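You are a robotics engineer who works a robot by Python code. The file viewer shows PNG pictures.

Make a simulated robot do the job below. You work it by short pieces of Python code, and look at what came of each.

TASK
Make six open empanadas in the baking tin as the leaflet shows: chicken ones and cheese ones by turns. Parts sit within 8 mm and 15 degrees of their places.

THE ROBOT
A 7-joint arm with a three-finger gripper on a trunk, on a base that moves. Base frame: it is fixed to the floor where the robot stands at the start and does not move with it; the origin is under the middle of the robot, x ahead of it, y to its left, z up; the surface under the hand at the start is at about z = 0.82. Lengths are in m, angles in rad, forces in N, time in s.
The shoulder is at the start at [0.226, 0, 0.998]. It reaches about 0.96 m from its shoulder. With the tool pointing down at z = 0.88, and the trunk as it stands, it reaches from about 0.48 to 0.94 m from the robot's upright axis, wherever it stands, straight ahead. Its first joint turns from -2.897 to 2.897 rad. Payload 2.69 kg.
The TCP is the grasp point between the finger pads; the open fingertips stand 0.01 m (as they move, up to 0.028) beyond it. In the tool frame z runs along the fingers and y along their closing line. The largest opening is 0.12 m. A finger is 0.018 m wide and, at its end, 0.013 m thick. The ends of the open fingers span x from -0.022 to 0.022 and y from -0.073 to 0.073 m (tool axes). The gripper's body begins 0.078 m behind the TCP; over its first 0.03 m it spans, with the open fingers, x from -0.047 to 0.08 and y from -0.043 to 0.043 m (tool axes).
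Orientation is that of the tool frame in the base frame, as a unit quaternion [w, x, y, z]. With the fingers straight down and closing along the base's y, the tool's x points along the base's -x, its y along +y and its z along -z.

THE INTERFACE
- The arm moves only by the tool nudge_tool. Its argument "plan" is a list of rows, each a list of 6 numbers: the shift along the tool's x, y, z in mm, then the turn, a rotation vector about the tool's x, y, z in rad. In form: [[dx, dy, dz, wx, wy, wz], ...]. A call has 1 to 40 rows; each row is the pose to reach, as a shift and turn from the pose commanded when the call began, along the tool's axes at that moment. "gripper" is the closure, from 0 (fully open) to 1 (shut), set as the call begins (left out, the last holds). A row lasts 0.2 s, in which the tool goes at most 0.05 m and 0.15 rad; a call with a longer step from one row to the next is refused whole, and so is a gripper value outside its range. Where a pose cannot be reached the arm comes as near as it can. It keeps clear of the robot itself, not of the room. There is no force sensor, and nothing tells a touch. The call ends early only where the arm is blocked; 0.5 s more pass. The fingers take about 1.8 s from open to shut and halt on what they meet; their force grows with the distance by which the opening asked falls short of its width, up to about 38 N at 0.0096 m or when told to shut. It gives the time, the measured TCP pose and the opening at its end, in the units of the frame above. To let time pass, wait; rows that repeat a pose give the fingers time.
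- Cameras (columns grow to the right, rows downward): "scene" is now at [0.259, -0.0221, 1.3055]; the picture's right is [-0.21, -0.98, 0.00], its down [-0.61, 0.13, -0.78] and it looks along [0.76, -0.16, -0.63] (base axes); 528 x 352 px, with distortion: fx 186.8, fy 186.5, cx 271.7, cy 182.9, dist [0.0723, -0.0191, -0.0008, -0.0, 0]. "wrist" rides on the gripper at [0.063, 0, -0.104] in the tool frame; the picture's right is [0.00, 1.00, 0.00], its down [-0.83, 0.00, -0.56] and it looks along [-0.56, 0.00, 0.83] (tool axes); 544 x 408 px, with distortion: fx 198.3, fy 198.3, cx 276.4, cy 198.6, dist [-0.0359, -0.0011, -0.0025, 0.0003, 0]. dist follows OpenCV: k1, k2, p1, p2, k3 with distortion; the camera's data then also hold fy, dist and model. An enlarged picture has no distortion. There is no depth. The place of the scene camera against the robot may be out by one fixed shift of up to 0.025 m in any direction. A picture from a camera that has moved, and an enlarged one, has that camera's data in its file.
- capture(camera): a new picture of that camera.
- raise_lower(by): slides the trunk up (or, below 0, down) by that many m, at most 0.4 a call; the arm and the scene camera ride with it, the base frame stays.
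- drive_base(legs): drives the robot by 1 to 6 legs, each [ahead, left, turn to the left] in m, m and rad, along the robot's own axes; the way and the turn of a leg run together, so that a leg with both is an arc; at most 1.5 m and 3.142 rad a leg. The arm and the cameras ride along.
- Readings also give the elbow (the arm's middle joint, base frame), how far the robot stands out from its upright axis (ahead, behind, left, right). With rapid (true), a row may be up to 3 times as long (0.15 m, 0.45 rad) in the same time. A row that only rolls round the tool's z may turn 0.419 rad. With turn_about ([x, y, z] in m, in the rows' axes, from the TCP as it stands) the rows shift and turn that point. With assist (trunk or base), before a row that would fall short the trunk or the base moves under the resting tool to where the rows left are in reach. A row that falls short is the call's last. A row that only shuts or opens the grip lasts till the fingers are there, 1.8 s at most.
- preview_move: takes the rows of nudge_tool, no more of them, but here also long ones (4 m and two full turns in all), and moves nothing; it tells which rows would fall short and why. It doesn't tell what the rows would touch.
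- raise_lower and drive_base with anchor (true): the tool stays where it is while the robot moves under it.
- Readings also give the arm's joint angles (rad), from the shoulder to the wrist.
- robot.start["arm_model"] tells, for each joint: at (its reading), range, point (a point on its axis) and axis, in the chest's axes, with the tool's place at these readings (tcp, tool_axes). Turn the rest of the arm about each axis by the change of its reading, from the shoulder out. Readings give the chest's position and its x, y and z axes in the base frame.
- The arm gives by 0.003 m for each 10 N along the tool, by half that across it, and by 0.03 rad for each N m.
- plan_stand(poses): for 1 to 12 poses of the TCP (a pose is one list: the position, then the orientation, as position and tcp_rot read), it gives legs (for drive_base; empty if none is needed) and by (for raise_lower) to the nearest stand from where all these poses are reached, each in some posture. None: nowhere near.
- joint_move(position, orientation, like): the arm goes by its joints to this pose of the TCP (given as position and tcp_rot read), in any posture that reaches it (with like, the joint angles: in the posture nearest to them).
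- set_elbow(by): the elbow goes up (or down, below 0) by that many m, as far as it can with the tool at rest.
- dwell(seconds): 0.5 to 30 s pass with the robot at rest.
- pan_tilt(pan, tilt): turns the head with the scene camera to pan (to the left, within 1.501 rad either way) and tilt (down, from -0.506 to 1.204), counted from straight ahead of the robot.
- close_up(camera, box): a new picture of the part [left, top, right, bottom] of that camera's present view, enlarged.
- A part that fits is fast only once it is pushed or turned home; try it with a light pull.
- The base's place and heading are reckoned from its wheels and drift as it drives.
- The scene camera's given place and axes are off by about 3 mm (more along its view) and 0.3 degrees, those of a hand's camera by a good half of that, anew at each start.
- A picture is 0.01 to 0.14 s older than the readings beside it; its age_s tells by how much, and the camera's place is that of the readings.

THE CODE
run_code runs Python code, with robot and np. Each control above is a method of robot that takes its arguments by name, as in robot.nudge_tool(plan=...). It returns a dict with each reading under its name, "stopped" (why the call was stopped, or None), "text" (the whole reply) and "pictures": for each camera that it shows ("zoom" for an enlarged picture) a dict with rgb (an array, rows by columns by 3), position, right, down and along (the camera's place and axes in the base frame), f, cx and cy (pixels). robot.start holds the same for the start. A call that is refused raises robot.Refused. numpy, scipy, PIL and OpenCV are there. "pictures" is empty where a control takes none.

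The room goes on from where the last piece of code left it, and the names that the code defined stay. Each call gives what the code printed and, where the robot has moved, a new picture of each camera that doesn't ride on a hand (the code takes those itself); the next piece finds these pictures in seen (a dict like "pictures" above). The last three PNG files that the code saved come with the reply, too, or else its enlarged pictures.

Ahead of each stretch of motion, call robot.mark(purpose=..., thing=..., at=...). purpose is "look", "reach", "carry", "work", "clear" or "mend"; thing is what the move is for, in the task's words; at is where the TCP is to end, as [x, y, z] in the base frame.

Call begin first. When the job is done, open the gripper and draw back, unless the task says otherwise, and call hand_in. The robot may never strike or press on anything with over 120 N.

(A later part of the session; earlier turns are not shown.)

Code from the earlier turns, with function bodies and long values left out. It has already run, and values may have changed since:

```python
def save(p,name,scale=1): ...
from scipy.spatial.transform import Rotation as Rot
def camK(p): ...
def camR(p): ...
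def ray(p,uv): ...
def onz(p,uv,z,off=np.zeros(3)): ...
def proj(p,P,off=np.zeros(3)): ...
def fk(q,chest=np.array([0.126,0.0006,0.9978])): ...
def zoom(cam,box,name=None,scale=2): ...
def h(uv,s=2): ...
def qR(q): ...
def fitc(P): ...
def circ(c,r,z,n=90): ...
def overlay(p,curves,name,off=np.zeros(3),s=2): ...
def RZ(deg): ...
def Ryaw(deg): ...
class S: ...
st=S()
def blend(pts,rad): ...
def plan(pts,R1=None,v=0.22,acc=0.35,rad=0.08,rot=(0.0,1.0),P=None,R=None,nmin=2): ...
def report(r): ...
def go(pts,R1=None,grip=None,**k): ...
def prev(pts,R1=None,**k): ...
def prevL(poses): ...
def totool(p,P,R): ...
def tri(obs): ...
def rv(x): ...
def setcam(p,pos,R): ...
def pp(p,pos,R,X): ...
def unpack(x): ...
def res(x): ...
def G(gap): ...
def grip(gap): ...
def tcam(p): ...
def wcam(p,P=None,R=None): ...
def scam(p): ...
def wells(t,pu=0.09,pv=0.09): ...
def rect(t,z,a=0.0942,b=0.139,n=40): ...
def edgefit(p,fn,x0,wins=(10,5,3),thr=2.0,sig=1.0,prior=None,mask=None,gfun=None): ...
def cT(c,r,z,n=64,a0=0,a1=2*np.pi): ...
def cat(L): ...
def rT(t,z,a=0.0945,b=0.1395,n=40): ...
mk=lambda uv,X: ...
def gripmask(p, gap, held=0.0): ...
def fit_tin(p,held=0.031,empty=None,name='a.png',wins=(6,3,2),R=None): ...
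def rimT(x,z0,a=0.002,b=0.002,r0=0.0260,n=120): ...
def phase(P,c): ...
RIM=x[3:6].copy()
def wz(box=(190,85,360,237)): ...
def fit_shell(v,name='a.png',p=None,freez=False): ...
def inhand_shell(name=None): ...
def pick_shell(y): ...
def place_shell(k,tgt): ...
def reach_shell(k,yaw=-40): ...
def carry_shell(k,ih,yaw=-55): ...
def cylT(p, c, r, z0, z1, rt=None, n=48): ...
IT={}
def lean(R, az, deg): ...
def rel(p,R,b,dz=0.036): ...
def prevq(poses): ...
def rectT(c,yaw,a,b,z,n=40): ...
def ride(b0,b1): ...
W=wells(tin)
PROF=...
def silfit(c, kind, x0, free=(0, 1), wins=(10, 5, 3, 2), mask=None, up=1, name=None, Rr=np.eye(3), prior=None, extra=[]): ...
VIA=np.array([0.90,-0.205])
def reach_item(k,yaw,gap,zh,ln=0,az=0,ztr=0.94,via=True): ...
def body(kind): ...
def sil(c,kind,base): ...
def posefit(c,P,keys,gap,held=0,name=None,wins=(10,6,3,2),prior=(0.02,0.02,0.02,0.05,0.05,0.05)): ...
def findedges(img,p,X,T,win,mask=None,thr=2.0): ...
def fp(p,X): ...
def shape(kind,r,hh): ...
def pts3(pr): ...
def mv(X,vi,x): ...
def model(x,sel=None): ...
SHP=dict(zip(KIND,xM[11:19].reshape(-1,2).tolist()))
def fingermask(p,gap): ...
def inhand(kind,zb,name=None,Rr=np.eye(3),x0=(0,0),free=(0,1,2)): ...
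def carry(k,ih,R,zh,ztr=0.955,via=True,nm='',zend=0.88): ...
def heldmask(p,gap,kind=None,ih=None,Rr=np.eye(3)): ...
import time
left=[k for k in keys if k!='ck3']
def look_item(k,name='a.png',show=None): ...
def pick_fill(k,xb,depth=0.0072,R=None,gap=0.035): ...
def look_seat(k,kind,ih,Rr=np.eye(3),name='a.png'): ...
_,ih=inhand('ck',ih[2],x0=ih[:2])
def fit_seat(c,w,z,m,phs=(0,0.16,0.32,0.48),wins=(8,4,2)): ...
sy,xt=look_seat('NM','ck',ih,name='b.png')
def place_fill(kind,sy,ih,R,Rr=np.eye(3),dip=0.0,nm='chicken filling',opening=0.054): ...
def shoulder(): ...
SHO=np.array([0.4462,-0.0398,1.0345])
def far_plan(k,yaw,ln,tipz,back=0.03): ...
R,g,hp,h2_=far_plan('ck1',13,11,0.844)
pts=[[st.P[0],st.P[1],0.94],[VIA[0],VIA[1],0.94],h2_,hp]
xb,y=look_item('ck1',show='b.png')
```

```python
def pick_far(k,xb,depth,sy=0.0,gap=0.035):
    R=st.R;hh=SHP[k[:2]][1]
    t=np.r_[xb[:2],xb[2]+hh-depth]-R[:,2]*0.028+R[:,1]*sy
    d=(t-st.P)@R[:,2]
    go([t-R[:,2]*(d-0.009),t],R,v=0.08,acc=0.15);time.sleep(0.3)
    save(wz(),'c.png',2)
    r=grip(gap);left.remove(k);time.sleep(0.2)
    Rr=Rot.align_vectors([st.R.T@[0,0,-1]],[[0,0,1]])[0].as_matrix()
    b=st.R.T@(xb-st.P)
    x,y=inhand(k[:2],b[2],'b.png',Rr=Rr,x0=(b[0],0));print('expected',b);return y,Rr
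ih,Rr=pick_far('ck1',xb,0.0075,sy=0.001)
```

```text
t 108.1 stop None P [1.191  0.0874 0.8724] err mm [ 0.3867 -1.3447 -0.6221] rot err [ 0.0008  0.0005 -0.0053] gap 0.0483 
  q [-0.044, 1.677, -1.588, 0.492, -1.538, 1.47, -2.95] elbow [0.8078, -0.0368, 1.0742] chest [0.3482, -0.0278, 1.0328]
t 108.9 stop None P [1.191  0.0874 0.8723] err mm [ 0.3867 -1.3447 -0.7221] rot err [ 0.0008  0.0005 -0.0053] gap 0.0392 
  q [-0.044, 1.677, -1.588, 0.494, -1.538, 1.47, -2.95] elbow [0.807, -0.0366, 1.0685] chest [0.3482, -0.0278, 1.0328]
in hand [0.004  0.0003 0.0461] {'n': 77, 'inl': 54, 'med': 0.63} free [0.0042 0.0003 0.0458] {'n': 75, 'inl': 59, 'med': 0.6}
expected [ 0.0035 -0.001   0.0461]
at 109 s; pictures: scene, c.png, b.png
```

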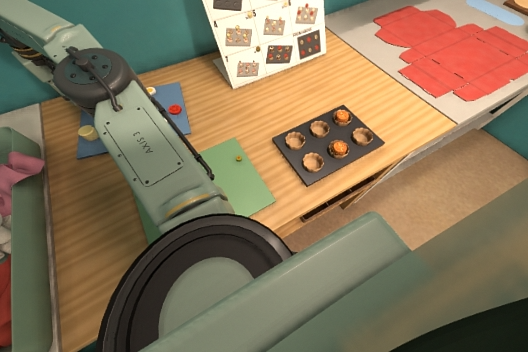

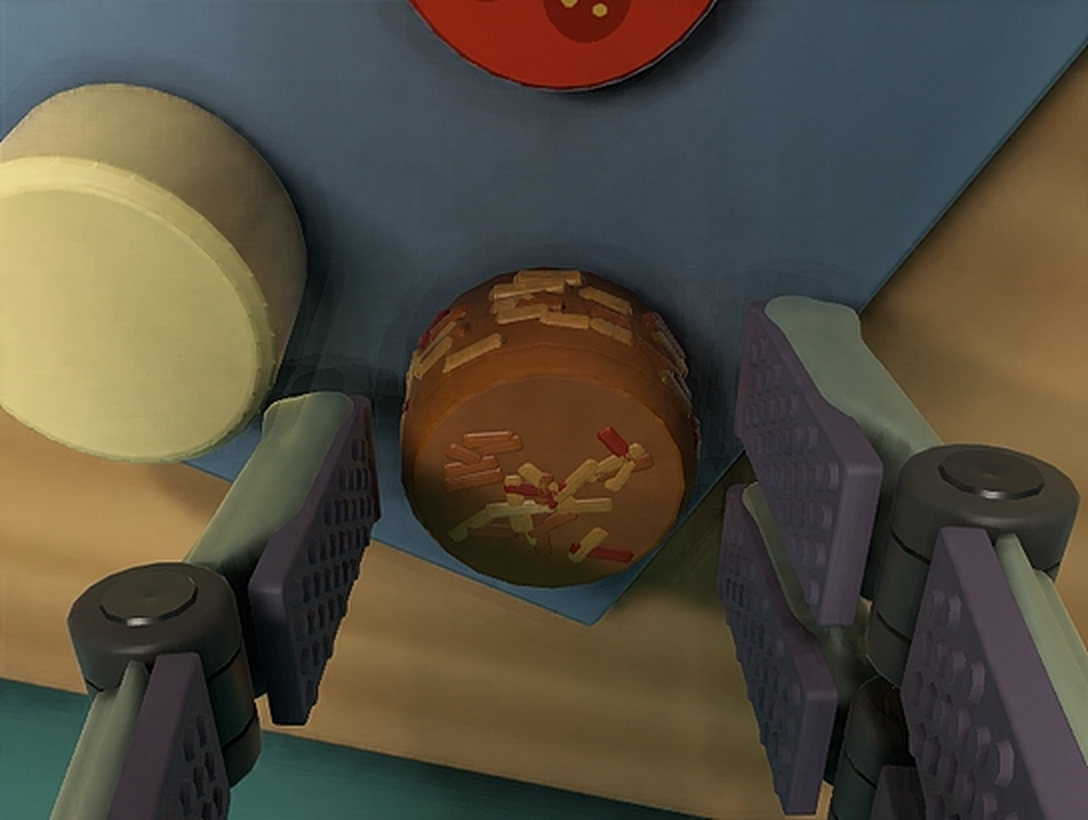

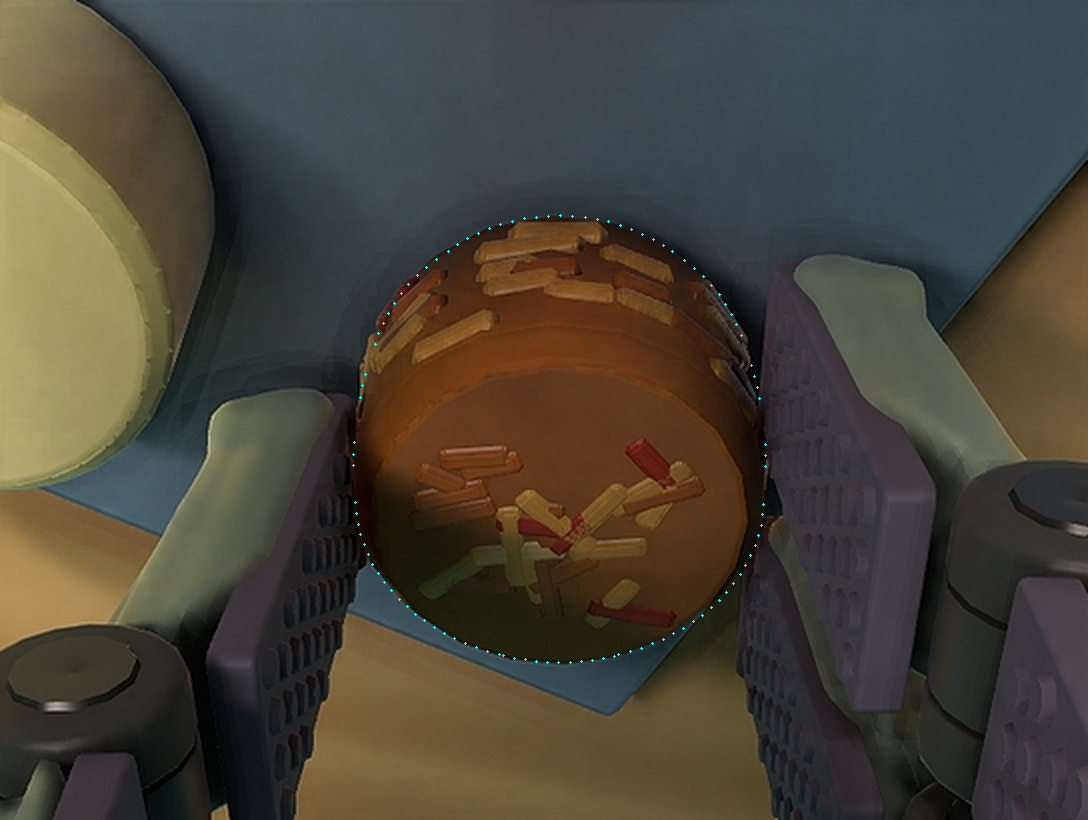

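```python
def carry_far(k,ih,Rr,R,zh,nm,zend=0.877,ztr=0.955):
    mid=ih[:3]+Rr@np.array([0,0,-0.010]);w=W[k]-(R@mid)[:2]
    robot.mark(purpose='carry',thing=nm,at=[w[0],w[1],zend])
    go([st.P-0.08*st.R[:,2],[VIA[0],VIA[1],ztr],[w[0],w[1],ztr],[w[0],w[1],zh]],R,rad=0.11,rot=(0.15,0.9))
R=lean(Ryaw(-30),-30,7)
carry_far('FL',ih,Rr,R,0.911,'chicken filling')
time.sleep(0.3)
_,ih=inhand('ck',ih[2],'b.png',Rr=Rr,x0=ih[:2])
sy,xt=look_seat('FL','ck',ih,Rr);print('base',st.P+st.R@ih[:3],'up',st.R@Rr@[0,0,-1])
```

```text
t 113.2 stop None P [ 0.6928 -0.3562  0.9113] err mm [-0.8813 -0.7104  0.3   ] rot err [0.002  0.0015 0.0006] gap 0.0392 
  q [1.915, 1.663, -1.292, 2.197, -1.407, 1.651, -2.436] elbow [0.3138, -0.3763, 1.0764] chest [0.3481, -0.0278, 1.0329]
in hand [0.0041 0.0003 0.0458] {'n': 73, 'inl': 59, 'med': 0.45} free [0.004  0.0003 0.046 ] {'n': 78, 'inl': 59, 'med': 0.48}
tin [ 0.6446 -0.442  -0.092   0.8318] -5.27 {'n': 112, 'inl': 112, 'med': 0.01}
shell [ 0.6953 -0.3558  0.4349] {'n': 56, 'inl': 47, 'med': 0.55} off well mm [-2.3823  0.7548] free z [ 0.6952 -0.3554  0.4265  0.8482] rim over tin 0.016361754254693772
base [ 0.6952 -0.356   0.8649] up [ 0.0604 -0.0349  0.9976]
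at 113 s; pictures: scene, b.png, a.png
```

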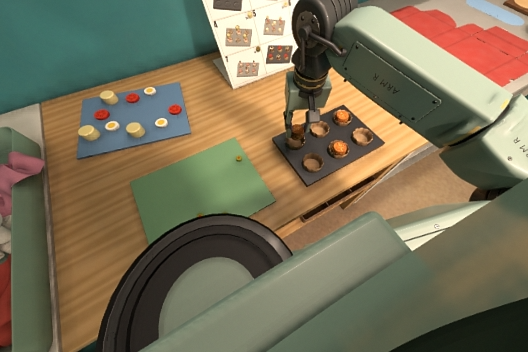

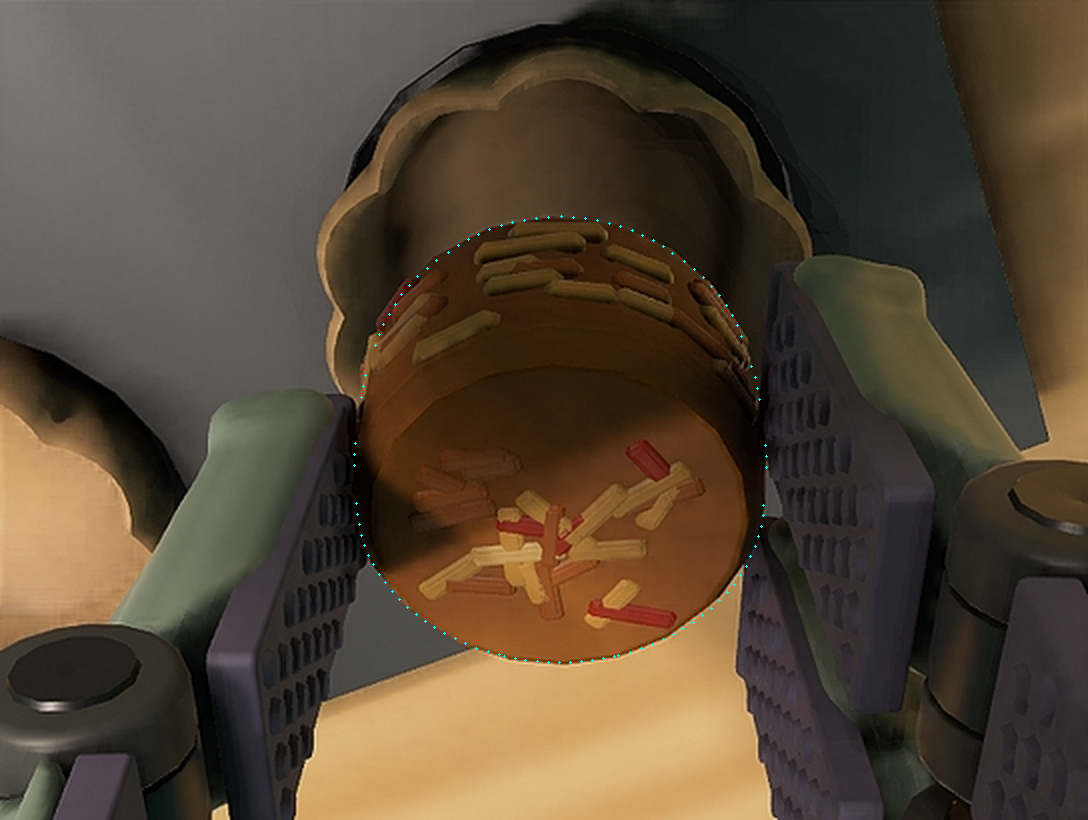

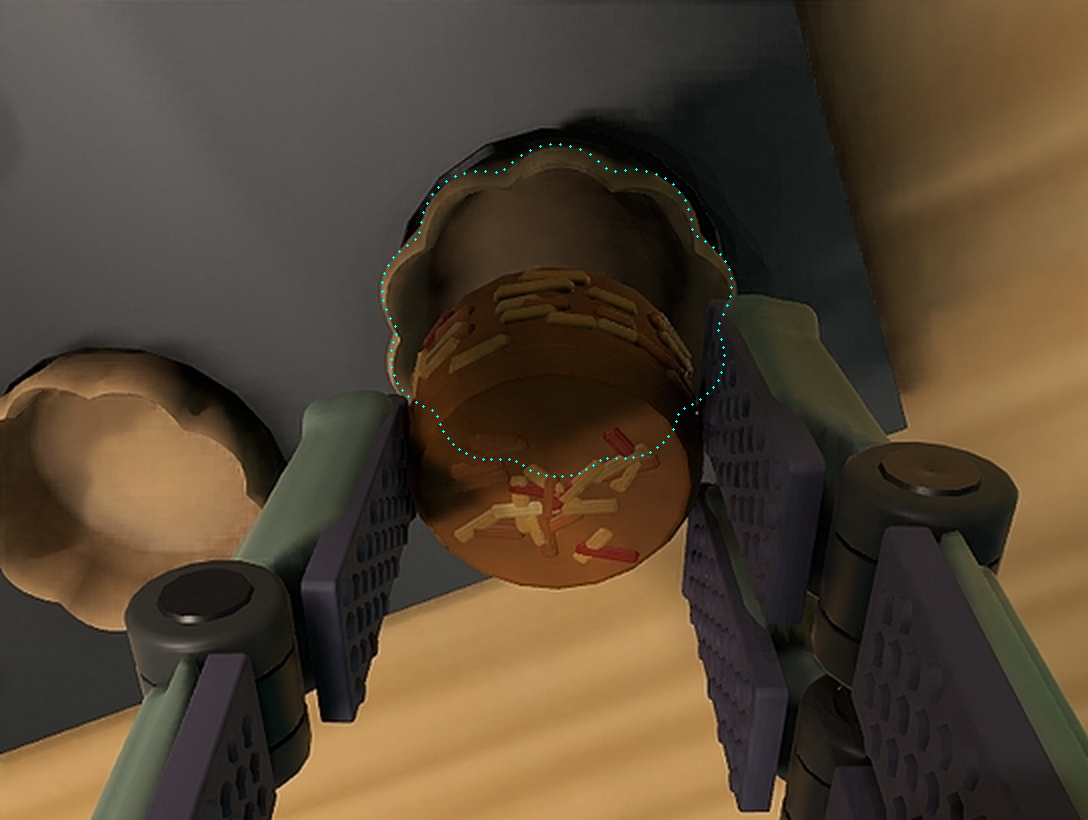

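```python
def fit_seat(c,w,z,m,phs=(0,0.16,0.32,0.48),wins=(8,4,2)):
    # inner edge on the camera's side: brighter outside than inside
    X,T=rimT(np.r_[w,0],z,*RIM);uv=proj(c,X);t=proj(c,X+T*1e-4)-uv;n=np.c_[t[:,1],-t[:,0]]
    sg=np.sign(((uv-uv.mean(0))*n).sum(1).mean());gf=lambda a,b:sg*(a-b).sum(-1)/1.7
    dv=np.array(c['position'][:2])-w;dv/=np.linalg.norm(dv)
    mm=lambda uv,X:m(uv,X)&((X[:,:2]-w)@dv>-0.008)
    best=None
    for ph in phs:
        y,i=edgefit(c,lambda y:rimT(y,z,*RIM),np.r_[w,ph],wins=wins+(1.5,),mask=mm,gfun=gf,thr=1.0)
        if best is None or i['inl']-10*i['med']>best[1]['inl']-10*best[1]['med']:best=(y,i)
    return best
sy,xt=look_seat('FL','ck',ih,Rr)
print(fitc(onz(wcam(wz()),h([(509,186),(612,189),(431,246),(688,250),(397,336)]),sy[3])))
```

```text
tin [ 0.6446 -0.442  -0.0918  0.8318] -5.26 {'n': 112, 'inl': 112, 'med': 0.01}
shell [ 0.6975 -0.3567  0.4085] {'n': 51, 'inl': 51, 'med': 0.22} off well mm [-0.1673 -0.1847] free z [ 0.6976 -0.3568  0.4091  0.8464] rim over tin 0.014580025469990265
[ 0.6973 -0.357   0.0257  0.0004]
at 113 s; pictures: a.png
```

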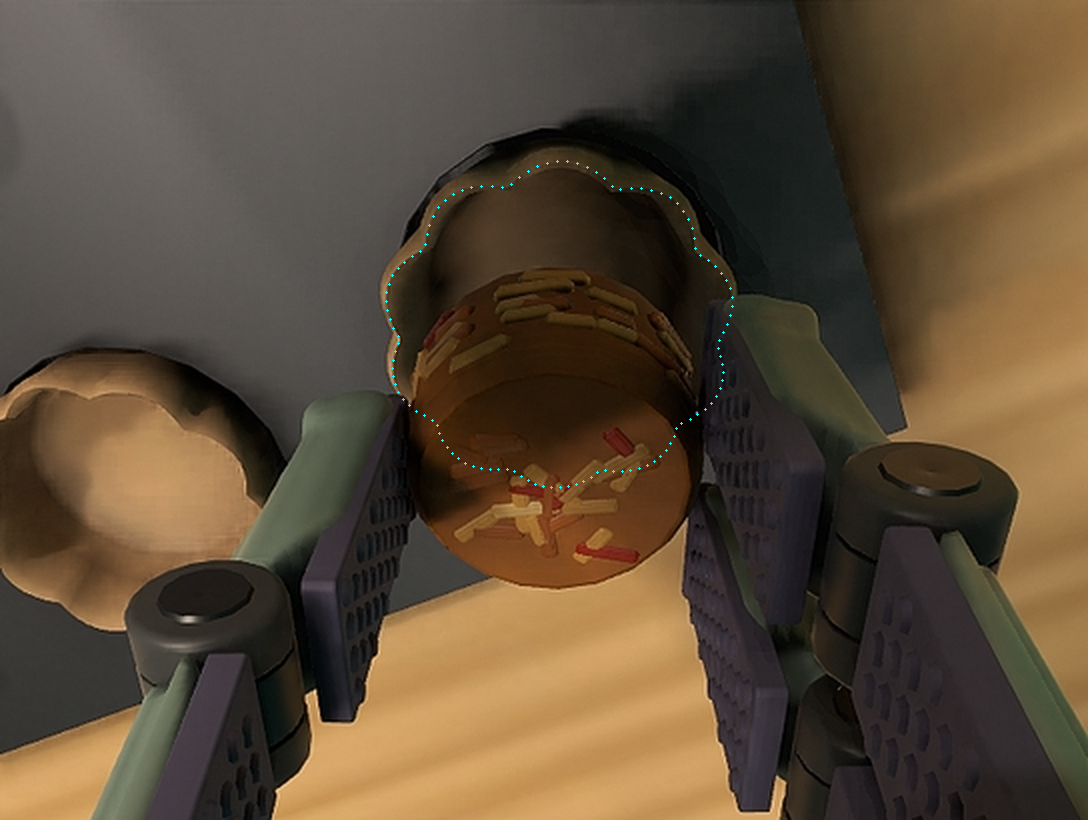

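```python
place_fill('ck',sy,ih,st.R,Rr,dip=0.0018)
```

```text
t 114.4 stop None P [ 0.6951 -0.3559  0.8782] err mm [-0.8741  0.2465  0.9675] rot err [0.002  0.0015 0.0006] gap 0.0392 
  q [1.915, 1.625, -1.365, 2.217, -1.48, 1.611, -2.431] elbow [0.3143, -0.3751, 1.0574] chest [0.3481, -0.0278, 1.0329]
[ 0.6973 -0.3578  0.4061  0.8443] {'n': 39, 'inl': 29, 'med': 0.44} tips above rim 0.00514741330189894 off [0.261  1.0855]
t 115.3 stop None P [ 0.6952 -0.3554  0.877 ] err mm [-0.7741  0.7465 -0.2325] rot err [ 0.004   0.0009 -0.0012] gap 0.0536 
  q [1.915, 1.623, -1.367, 2.217, -1.48, 1.609, -2.433] elbow [0.3146, -0.375, 1.0592] chest [0.3481, -0.0278, 1.0328]
settled: off shell mm [ 1.324  -0.5513] {'n': 99, 'inl': 74, 'med': 0.54} top over rim 0.005253003978358151 {'n': 93, 'inl': 91, 'med': 0.16}
at 115 s; pictures: scene, c.png, a.png
```

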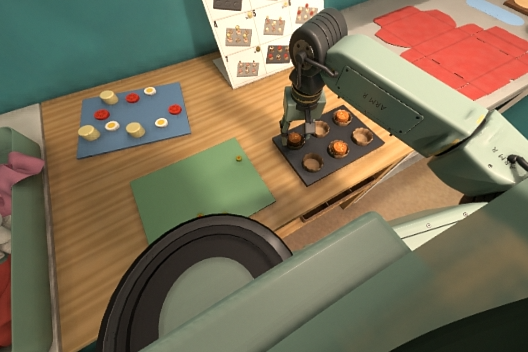

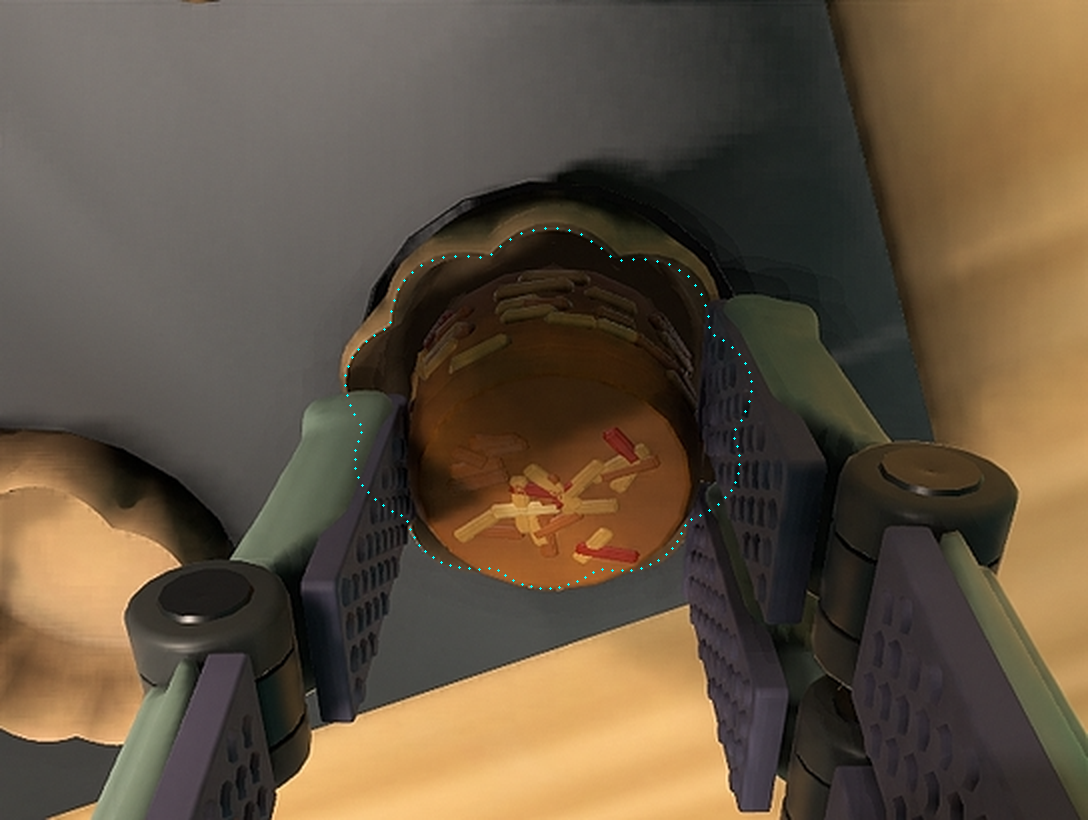

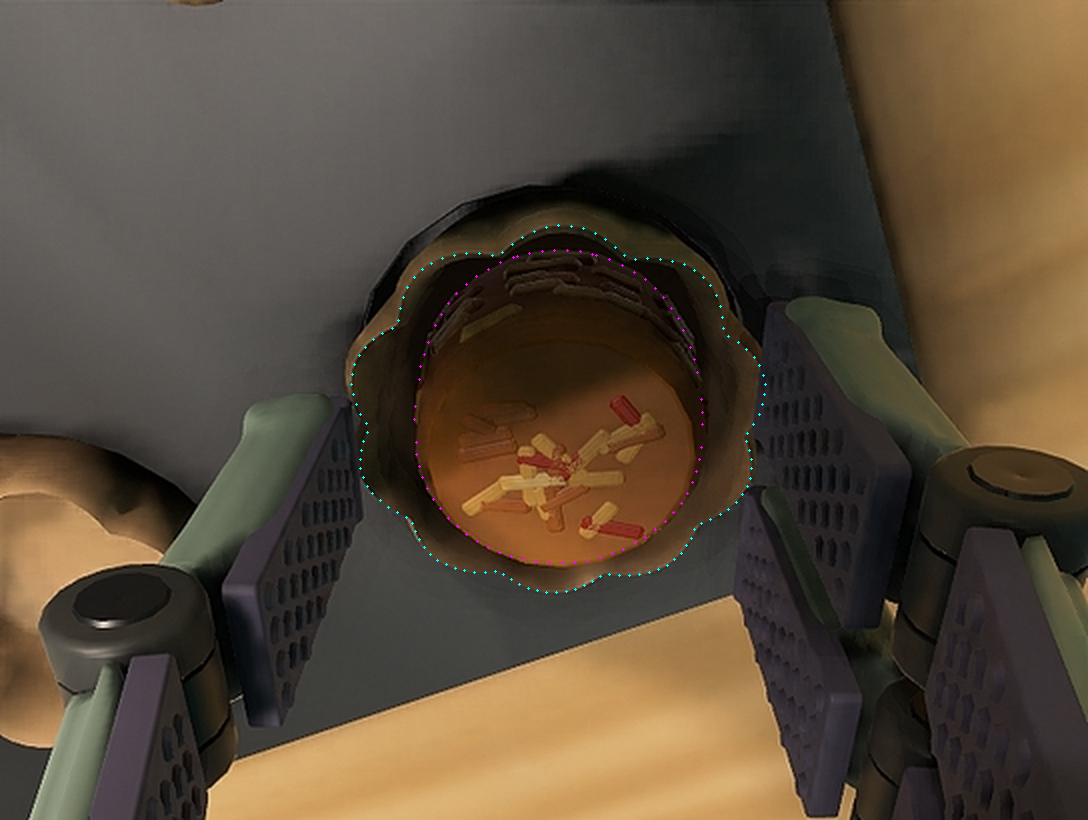

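```python
R,g,hp,h2_=far_plan('ch3',-10,7.3,0.844)
pts=[[st.P[0],st.P[1],0.94],[VIA[0],VIA[1],0.94],h2_,hp]
prev(pts+[g],R,rad=0.11)
robot.mark(purpose='reach',thing='cheese filling',at=list(g))
go(pts,R,rad=0.11)
xb,y=look_item('ch3',show='b.png')
```

```text
ch3 az 5.364919017459757 wrist dist [0.7144, 0.7143, 0.7161]
20 rows every row is in reach
t 119.5 stop None P [1.1796 0.03   0.9013] err mm [ 0.867  -0.9536 -0.2299] rot err [ 0.0015  0.0007 -0.006 ] gap 0.0536 
  q [0.021, 1.73, -1.616, 0.504, -1.517, 1.581, -2.609] elbow [0.802, -0.0595, 1.088] chest [0.3481, -0.0278, 1.0328]
hand error [ 0.3302 -1.8674 -1.6634] [ 0.0006  0.0053 -0.0057] {'n': 410, 'inl': 381, 'med': 0.27}
ch3 true frame [1.1859 0.0298 0.825 ] {'n': 98, 'inl': 87, 'med': 0.33} free z [1.1857 0.0298 0.8253] {'n': 98, 'inl': 86, 'med': 0.29}
in my frame [1.1859 0.0317 0.8267]
at 120 s; pictures: scene, b.png, a.png
```

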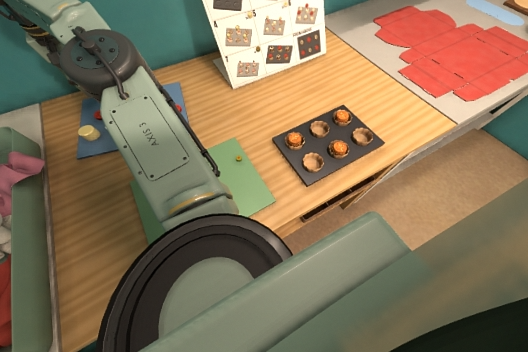

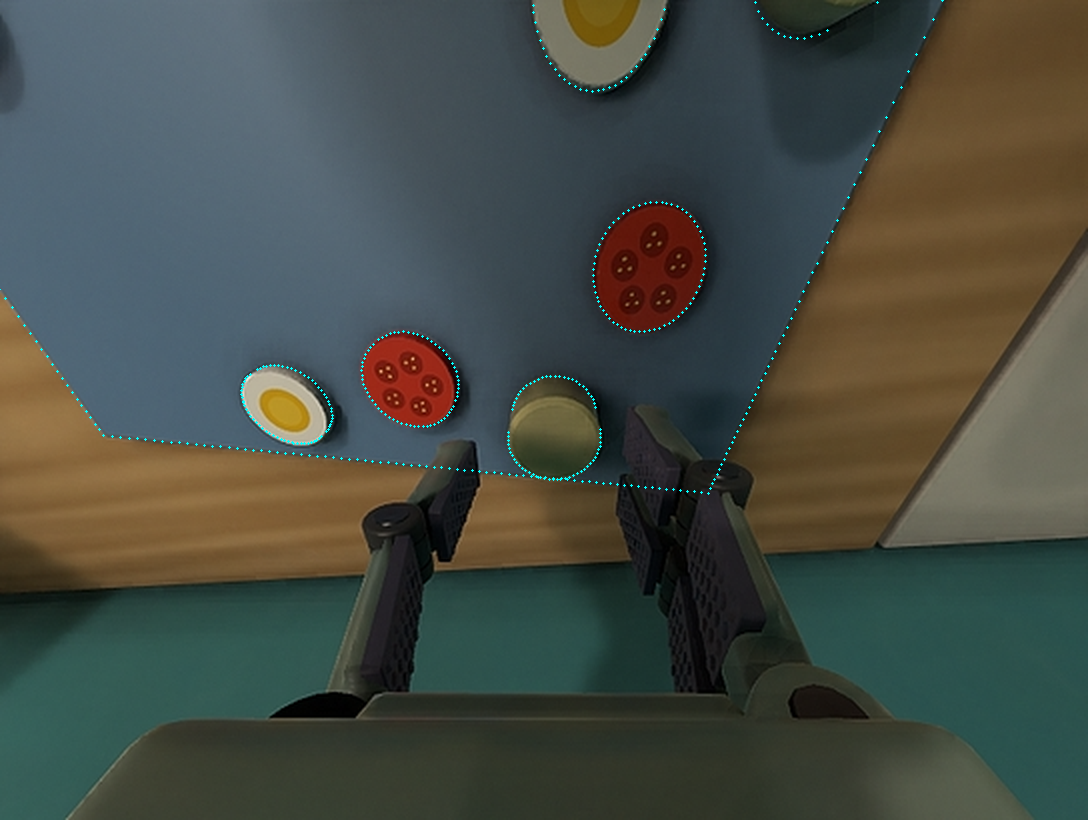

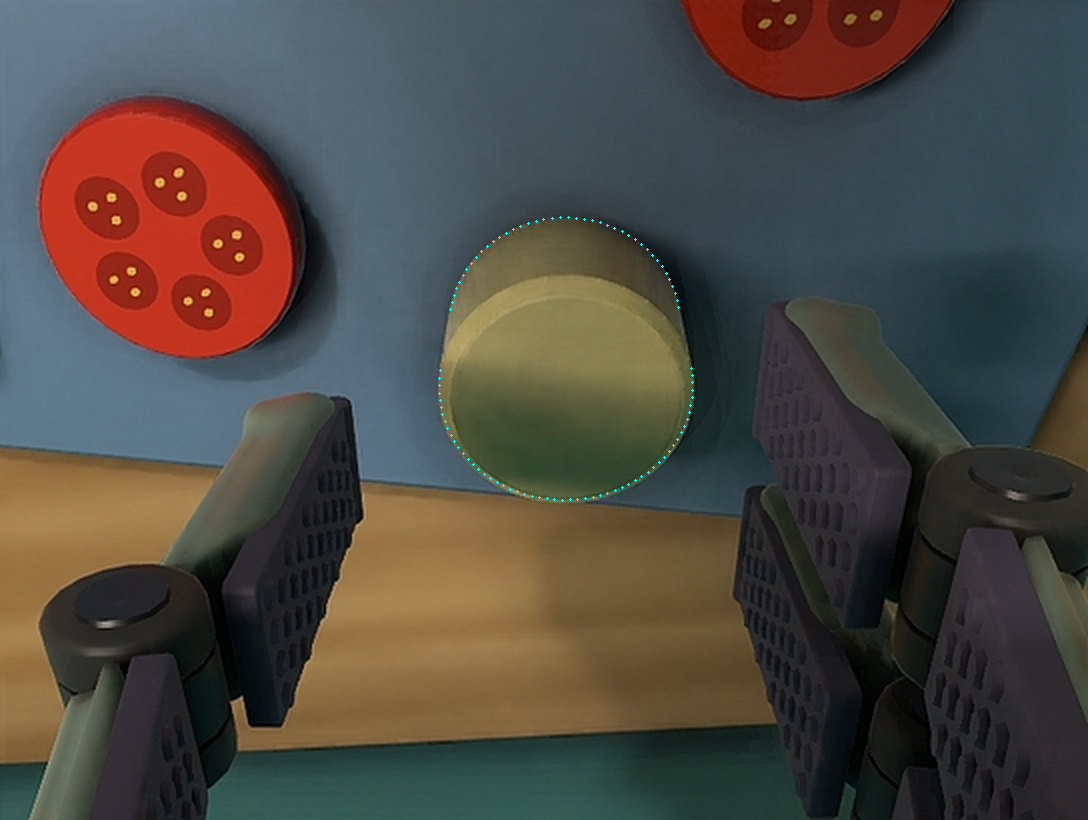

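```python
ih,Rr=pick_far('ch3',xb,0.008,gap=0.0345)
assert 0.037<st.last['finger_gap']<0.042
R=lean(Ryaw(-45),-45,4)
carry_far('FM',ih,Rr,R,0.909,'cheese filling')
time.sleep(0.3)
_,ih=inhand('ch',ih[2],'c.png',Rr=Rr,x0=ih[:2])
sy,xt=look_seat('FM','ch',ih,Rr);print('base',st.P+st.R@ih[:3],'up',st.R@Rr@[0,0,-1])
```

```text
t 120.7 stop None P [1.1837 0.03   0.8715] err mm [ 1.2887 -2.289  -0.585 ] rot err [ 0.0015  0.0007 -0.006 ] gap 0.0536 
  q [0.019, 1.689, -1.627, 0.503, -1.527, 1.538, -2.608] elbow [0.8084, -0.0567, 1.0728] chest [0.3482, -0.0278, 1.0328]
t 121.5 stop None P [1.1837 0.0299 0.8717] err mm [ 1.2887 -2.389  -0.385 ] rot err [ 0.0014 -0.0013 -0.006 ] gap 0.0391 
  q [0.019, 1.689, -1.627, 0.504, -1.529, 1.538, -2.606] elbow [0.8084, -0.0567, 1.0728] chest [0.3482, -0.0278, 1.0328]
in hand [0.0026 0.     0.0455] {'n': 74, 'inl': 47, 'med': 0.7} free [ 0.003  -0.      0.0441] {'n': 75, 'inl': 72, 'med': 0.21}
expected [ 0.0022 -0.      0.0455]
t 126.2 stop None P [ 0.6867 -0.4452  0.9106] err mm [-0.3761  0.3348  1.6   ] rot err [ 0.0017  0.002  -0.0031] gap 0.0391 
  q [1.887, 1.679, -1.353, 1.925, -1.436, 1.686, -2.419] elbow [0.3211, -0.3817, 1.08] chest [0.3482, -0.0279, 1.0328]
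in hand [ 0.0028 -0.0002  0.0441] {'n': 75, 'inl': 49, 'med': 0.69} free [ 0.0032 -0.      0.0432] {'n': 75, 'inl': 74, 'med': 0.18}
tin [ 0.6427 -0.4418 -0.0904  0.8311] -5.18 {'n': 120, 'inl': 120, 'med': 0.22}
shell [ 0.6865 -0.4464  0.6621] {'n': 46, 'inl': 46, 'med': 0.17} off well mm [-0.9695 -0.5173] free z [ 0.6866 -0.4464  0.6634  0.8457] rim over tin 0.014604229647206979
base [ 0.6869 -0.4454  0.8657] up [ 0.0407 -0.0407  0.9983]
at 126 s; pictures: scene, b.png, c.png, a.png
```

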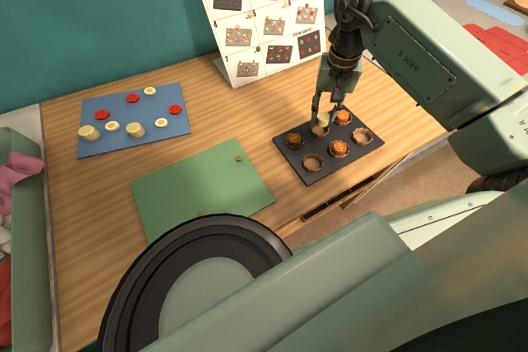

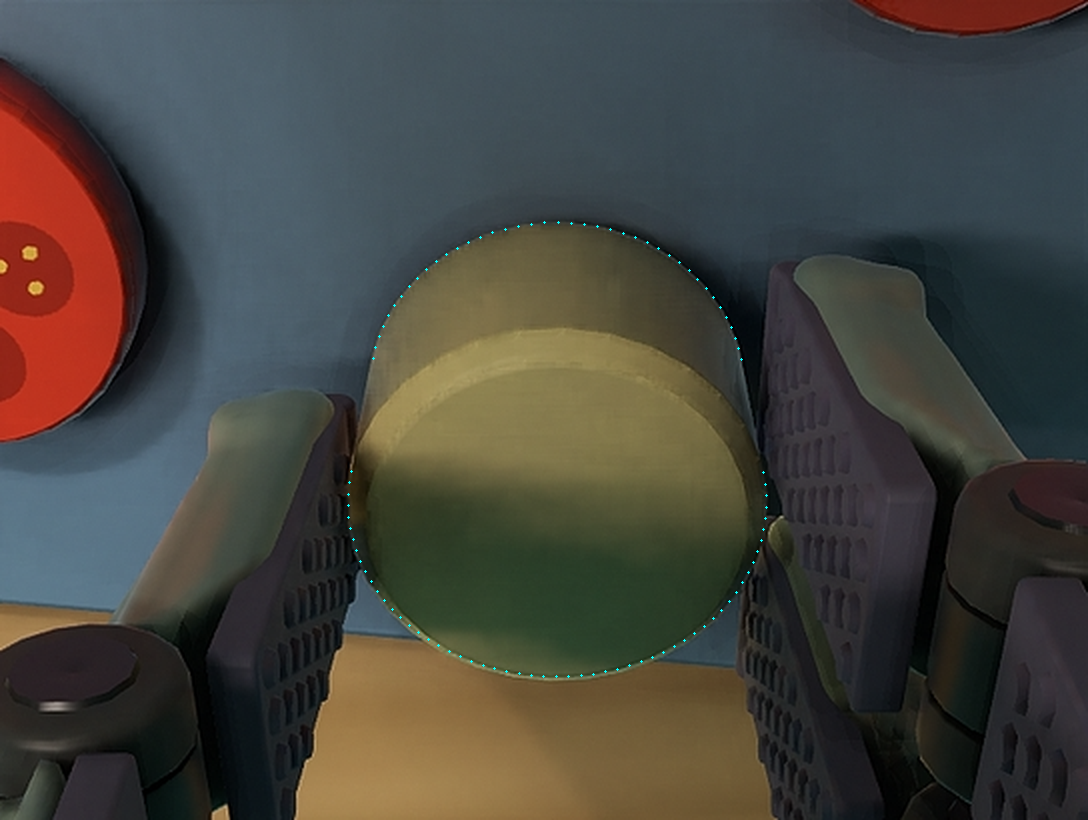

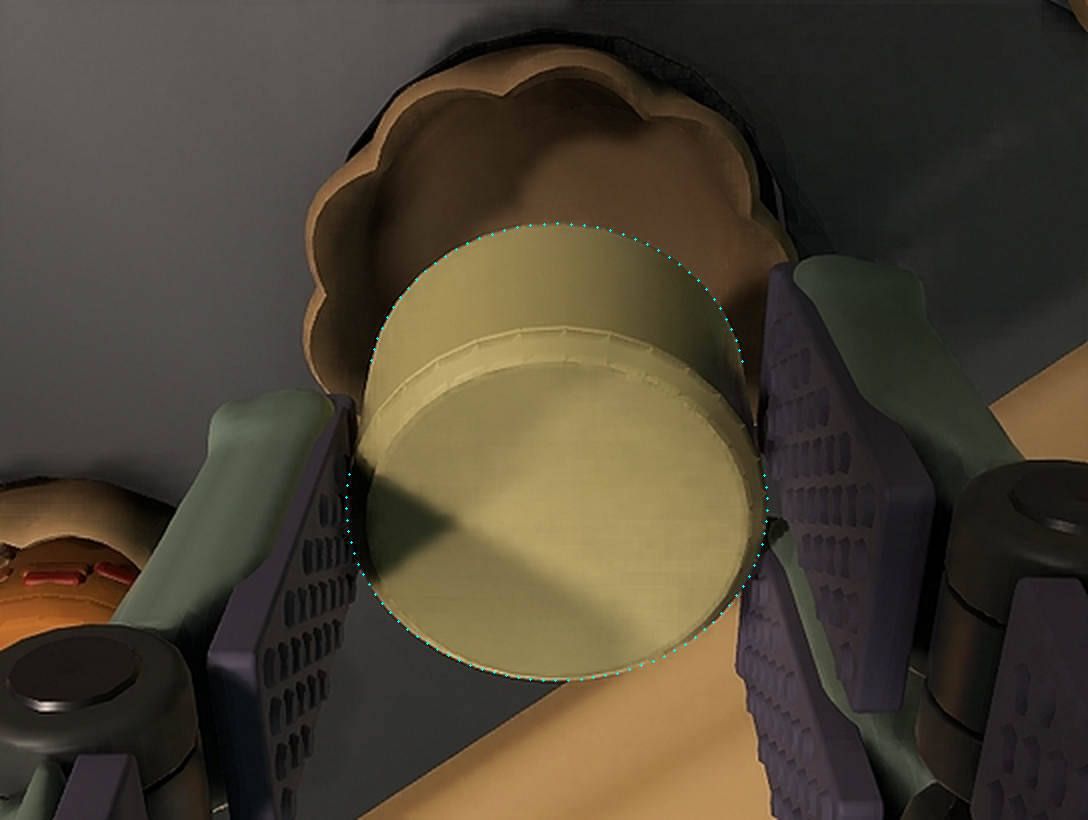

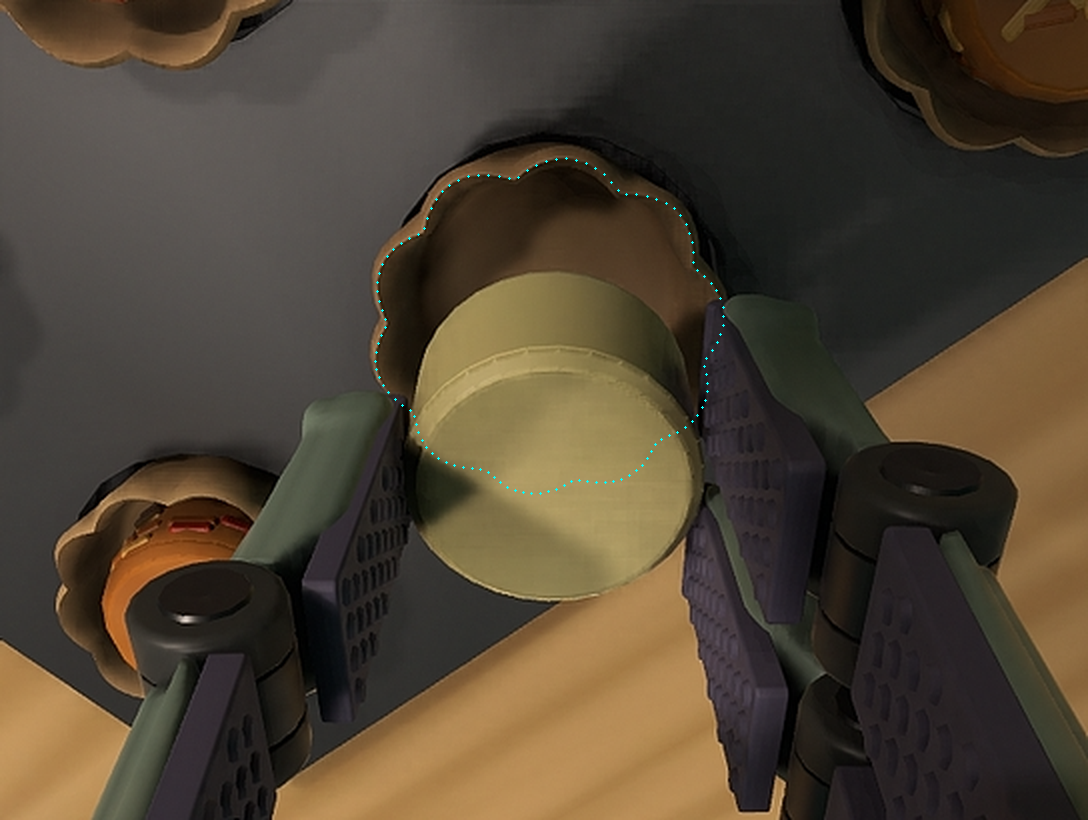

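```python
SHP['ch']=[0.0200,0.0258];PROF['ch']=shape('ch',*SHP['ch'])
_,ih=inhand('ch',0.045,None,Rr=Rr,x0=ih[:2])
place_fill('ch',sy,ih,st.R,Rr,dip=0.0012,nm='cheese filling')
import shutil;shutil.copy('a.png','d.png')
reach_item('ch2',-55,None,0.90)
xb,y=look_item('ch2',show='b.png')
```

```text
in hand [ 0.0024 -0.0001  0.045 ] {'n': 75, 'inl': 72, 'med': 0.28} free [ 0.0026 -0.      0.0446] {'n': 75, 'inl': 74, 'med': 0.22}
t 127.3 stop None P [ 0.6856 -0.4461  0.8775] err mm [-0.5677 -0.1573  1.4771] rot err [ 0.001   0.     -0.0057] gap 0.0391 
  q [1.895, 1.639, -1.408, 1.948, -1.491, 1.646, -2.417] elbow [0.3223, -0.379, 1.0616] chest [0.3482, -0.0278, 1.0329]
[ 0.6861 -0.446   0.6641  0.8453] {'n': 37, 'inl': 37, 'med': 0.08} tips above rim 0.002836421882319917 off [ 0.4358 -0.3853]
t 128.1 stop None P [ 0.6855 -0.4475  0.8763] err mm [-0.6677 -1.5573  0.2771] rot err [ 0.0028 -0.0007 -0.0056] gap 0.0544 
  q [1.899, 1.637, -1.408, 1.951, -1.492, 1.644, -2.417] elbow [0.3235, -0.3756, 1.0617] chest [0.3481, -0.0278, 1.0328]
settled: off shell mm [ 0.1677 -1.2208] {'n': 53, 'inl': 30, 'med': 0.92} top over rim 0.005467142874772235 {'n': 77, 'inl': 60, 'med': 0.5}
t 132.0 stop None P [1.0074 0.0085 0.8982] err mm [ 1.8174 -0.8747 -1.8   ] rot err [-0.0009  0.0027 -0.0032] gap 0.0544 
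  q [0.56, 1.817, -1.571, 1.517, -1.326, 1.587, -1.346] elbow [0.7431, -0.2347, 1.1205] chest [0.3481, -0.0278, 1.0329]
hand error [ 0.7341 -2.4451 -1.8925] [-0.0026  0.0021 -0.0042] {'n': 444, 'inl': 411, 'med': 0.27}
ch2 true frame [1.0044 0.0089 0.825 ] {'n': 98, 'inl': 97, 'med': 0.25} free z [1.0042 0.0091 0.8258] {'n': 98, 'inl': 97, 'med': 0.19}
in my frame [1.0038 0.0115 0.8269]
at 132 s; pictures: scene, d.png, b.png, a.png
```

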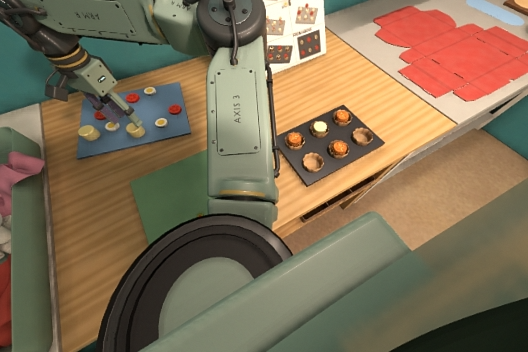

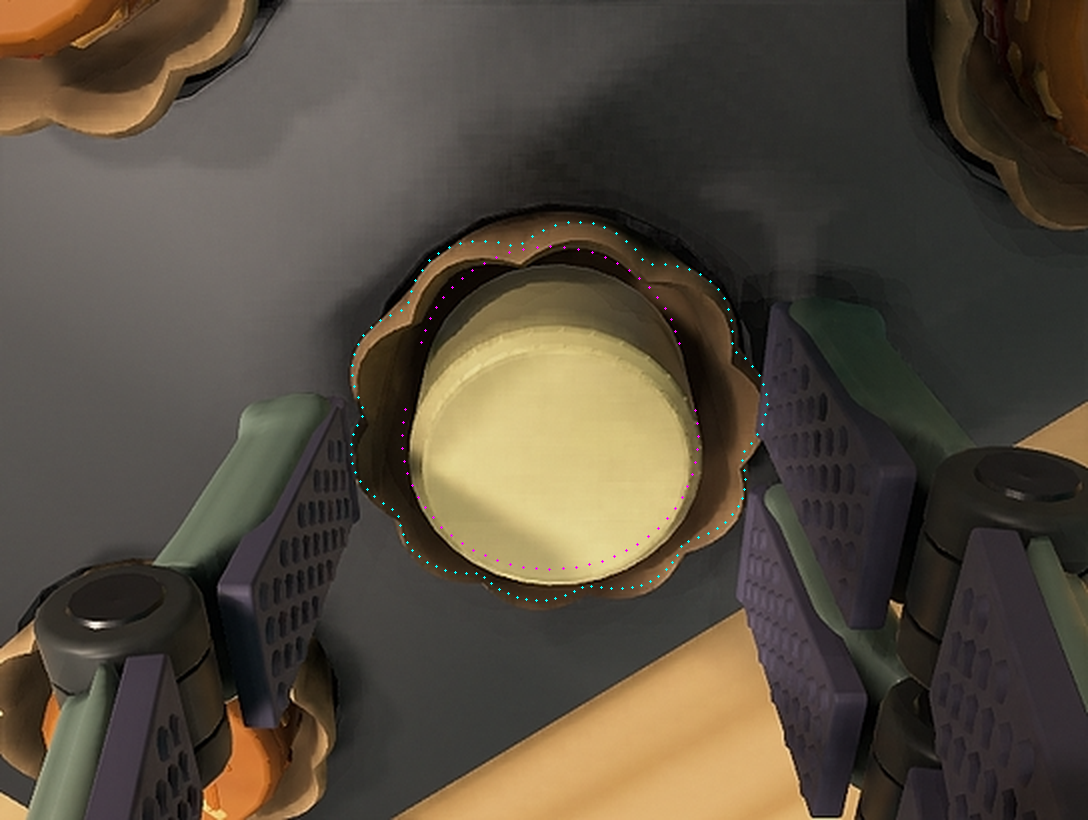

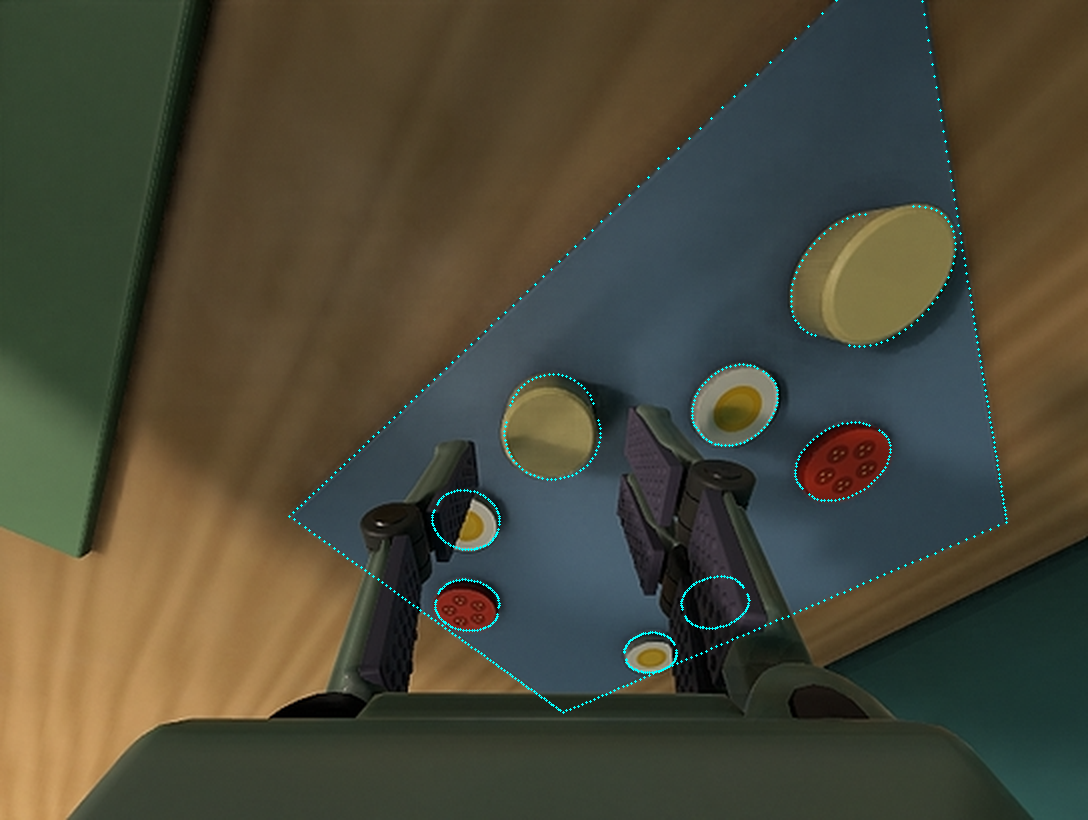

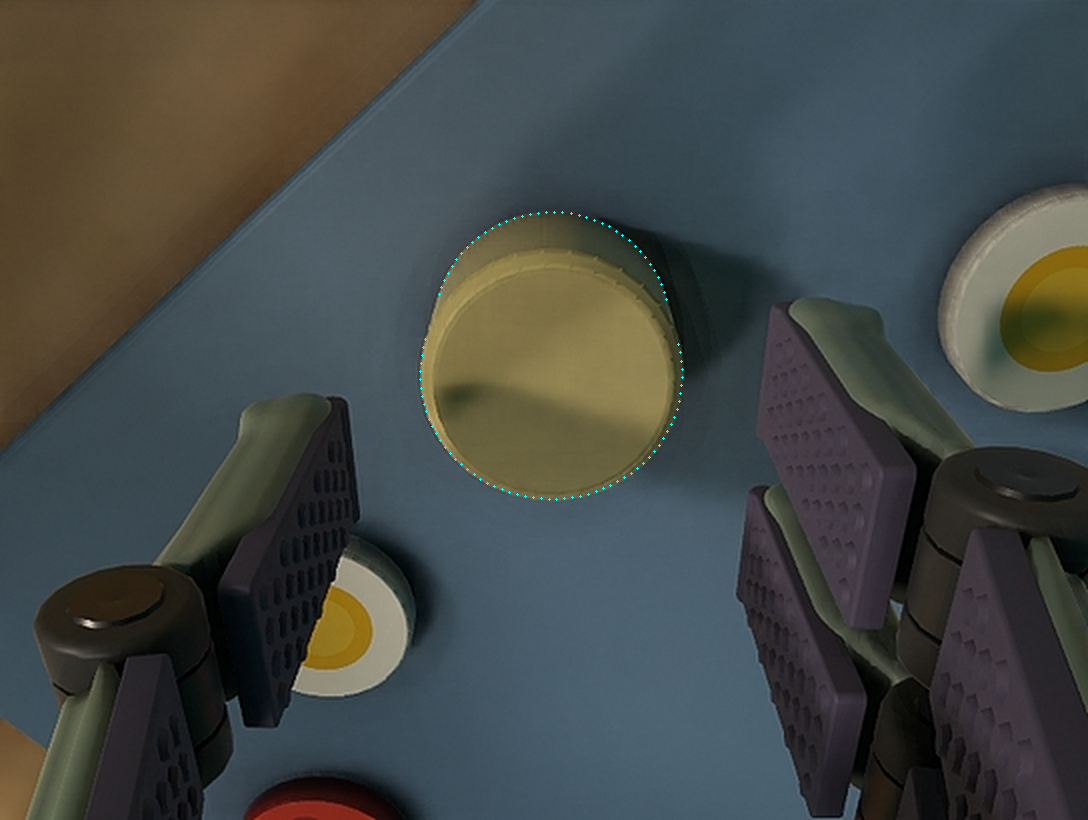

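```python
ih,Rr=pick_fill('ch2',xb+[0.0003,-0.0005,0],depth=0.0077,gap=0.0345)
assert 0.037<st.last['finger_gap']<0.042
carry('NR',ih,Ryaw(-60),0.908,nm='cheese filling',via=False)
time.sleep(0.3)
_,ih=inhand('ch',ih[2],x0=ih[:2])
sy,xt=look_seat('NR','ch',ih);print('axis',st.P+st.R@ih[:3])
```

```text
t 133.2 stop None P [1.0052 0.0101 0.8696] err mm [ 1.0962 -0.9157 -3.394 ] rot err [-0.0009  0.0027 -0.0032] gap 0.0544 
  q [0.559, 1.784, -1.602, 1.539, -1.358, 1.55, -1.33] elbow [0.7408, -0.2359, 1.1082] chest [0.3482, -0.0278, 1.0328]
t 134.0 stop None P [1.0052 0.01   0.8696] err mm [ 1.0962 -1.0157 -3.394 ] rot err [-0.0009  0.0027 -0.0032] gap 0.0393 
  q [0.559, 1.784, -1.602, 1.539, -1.358, 1.55, -1.33] elbow [0.7408, -0.2359, 1.1082] chest [0.3482, -0.0278, 1.0328]
in hand [0.     0.0002 0.0461] {'n': 71, 'inl': 47, 'med': 0.47} free [0.0004 0.0002 0.0448] {'n': 72, 'inl': 72, 'med': 0.21}
t 138.5 stop None P [ 0.5874 -0.5276  0.9077] err mm [-2.3664  0.3156 -0.3   ] rot err [-0.0007  0.0027 -0.    ] gap 0.0393 
  q [2.046, 1.716, -1.421, 1.742, -1.403, 1.695, -2.503] elbow [0.2756, -0.3537, 1.0918] chest [0.3467, -0.0268, 1.0351]
in hand [0.0004 0.0002 0.0448] {'n': 68, 'inl': 64, 'med': 0.25} free [0.0004 0.0002 0.0447] {'n': 68, 'inl': 64, 'med': 0.23}
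tin [ 0.6453 -0.4414 -0.0936  0.833 ] -5.36 {'n': 67, 'inl': 67, 'med': 0.02}
shell [ 0.592 -0.528  0.208] {'n': 42, 'inl': 41, 'med': 0.02} off well mm [-0.135  -1.1385] free z [ 0.592  -0.5279  0.2084  0.848 ] rim over tin 0.014984727885978488
axis [ 0.5897 -0.5274  0.8633]
at 139 s; pictures: scene, b.png, a.png
```

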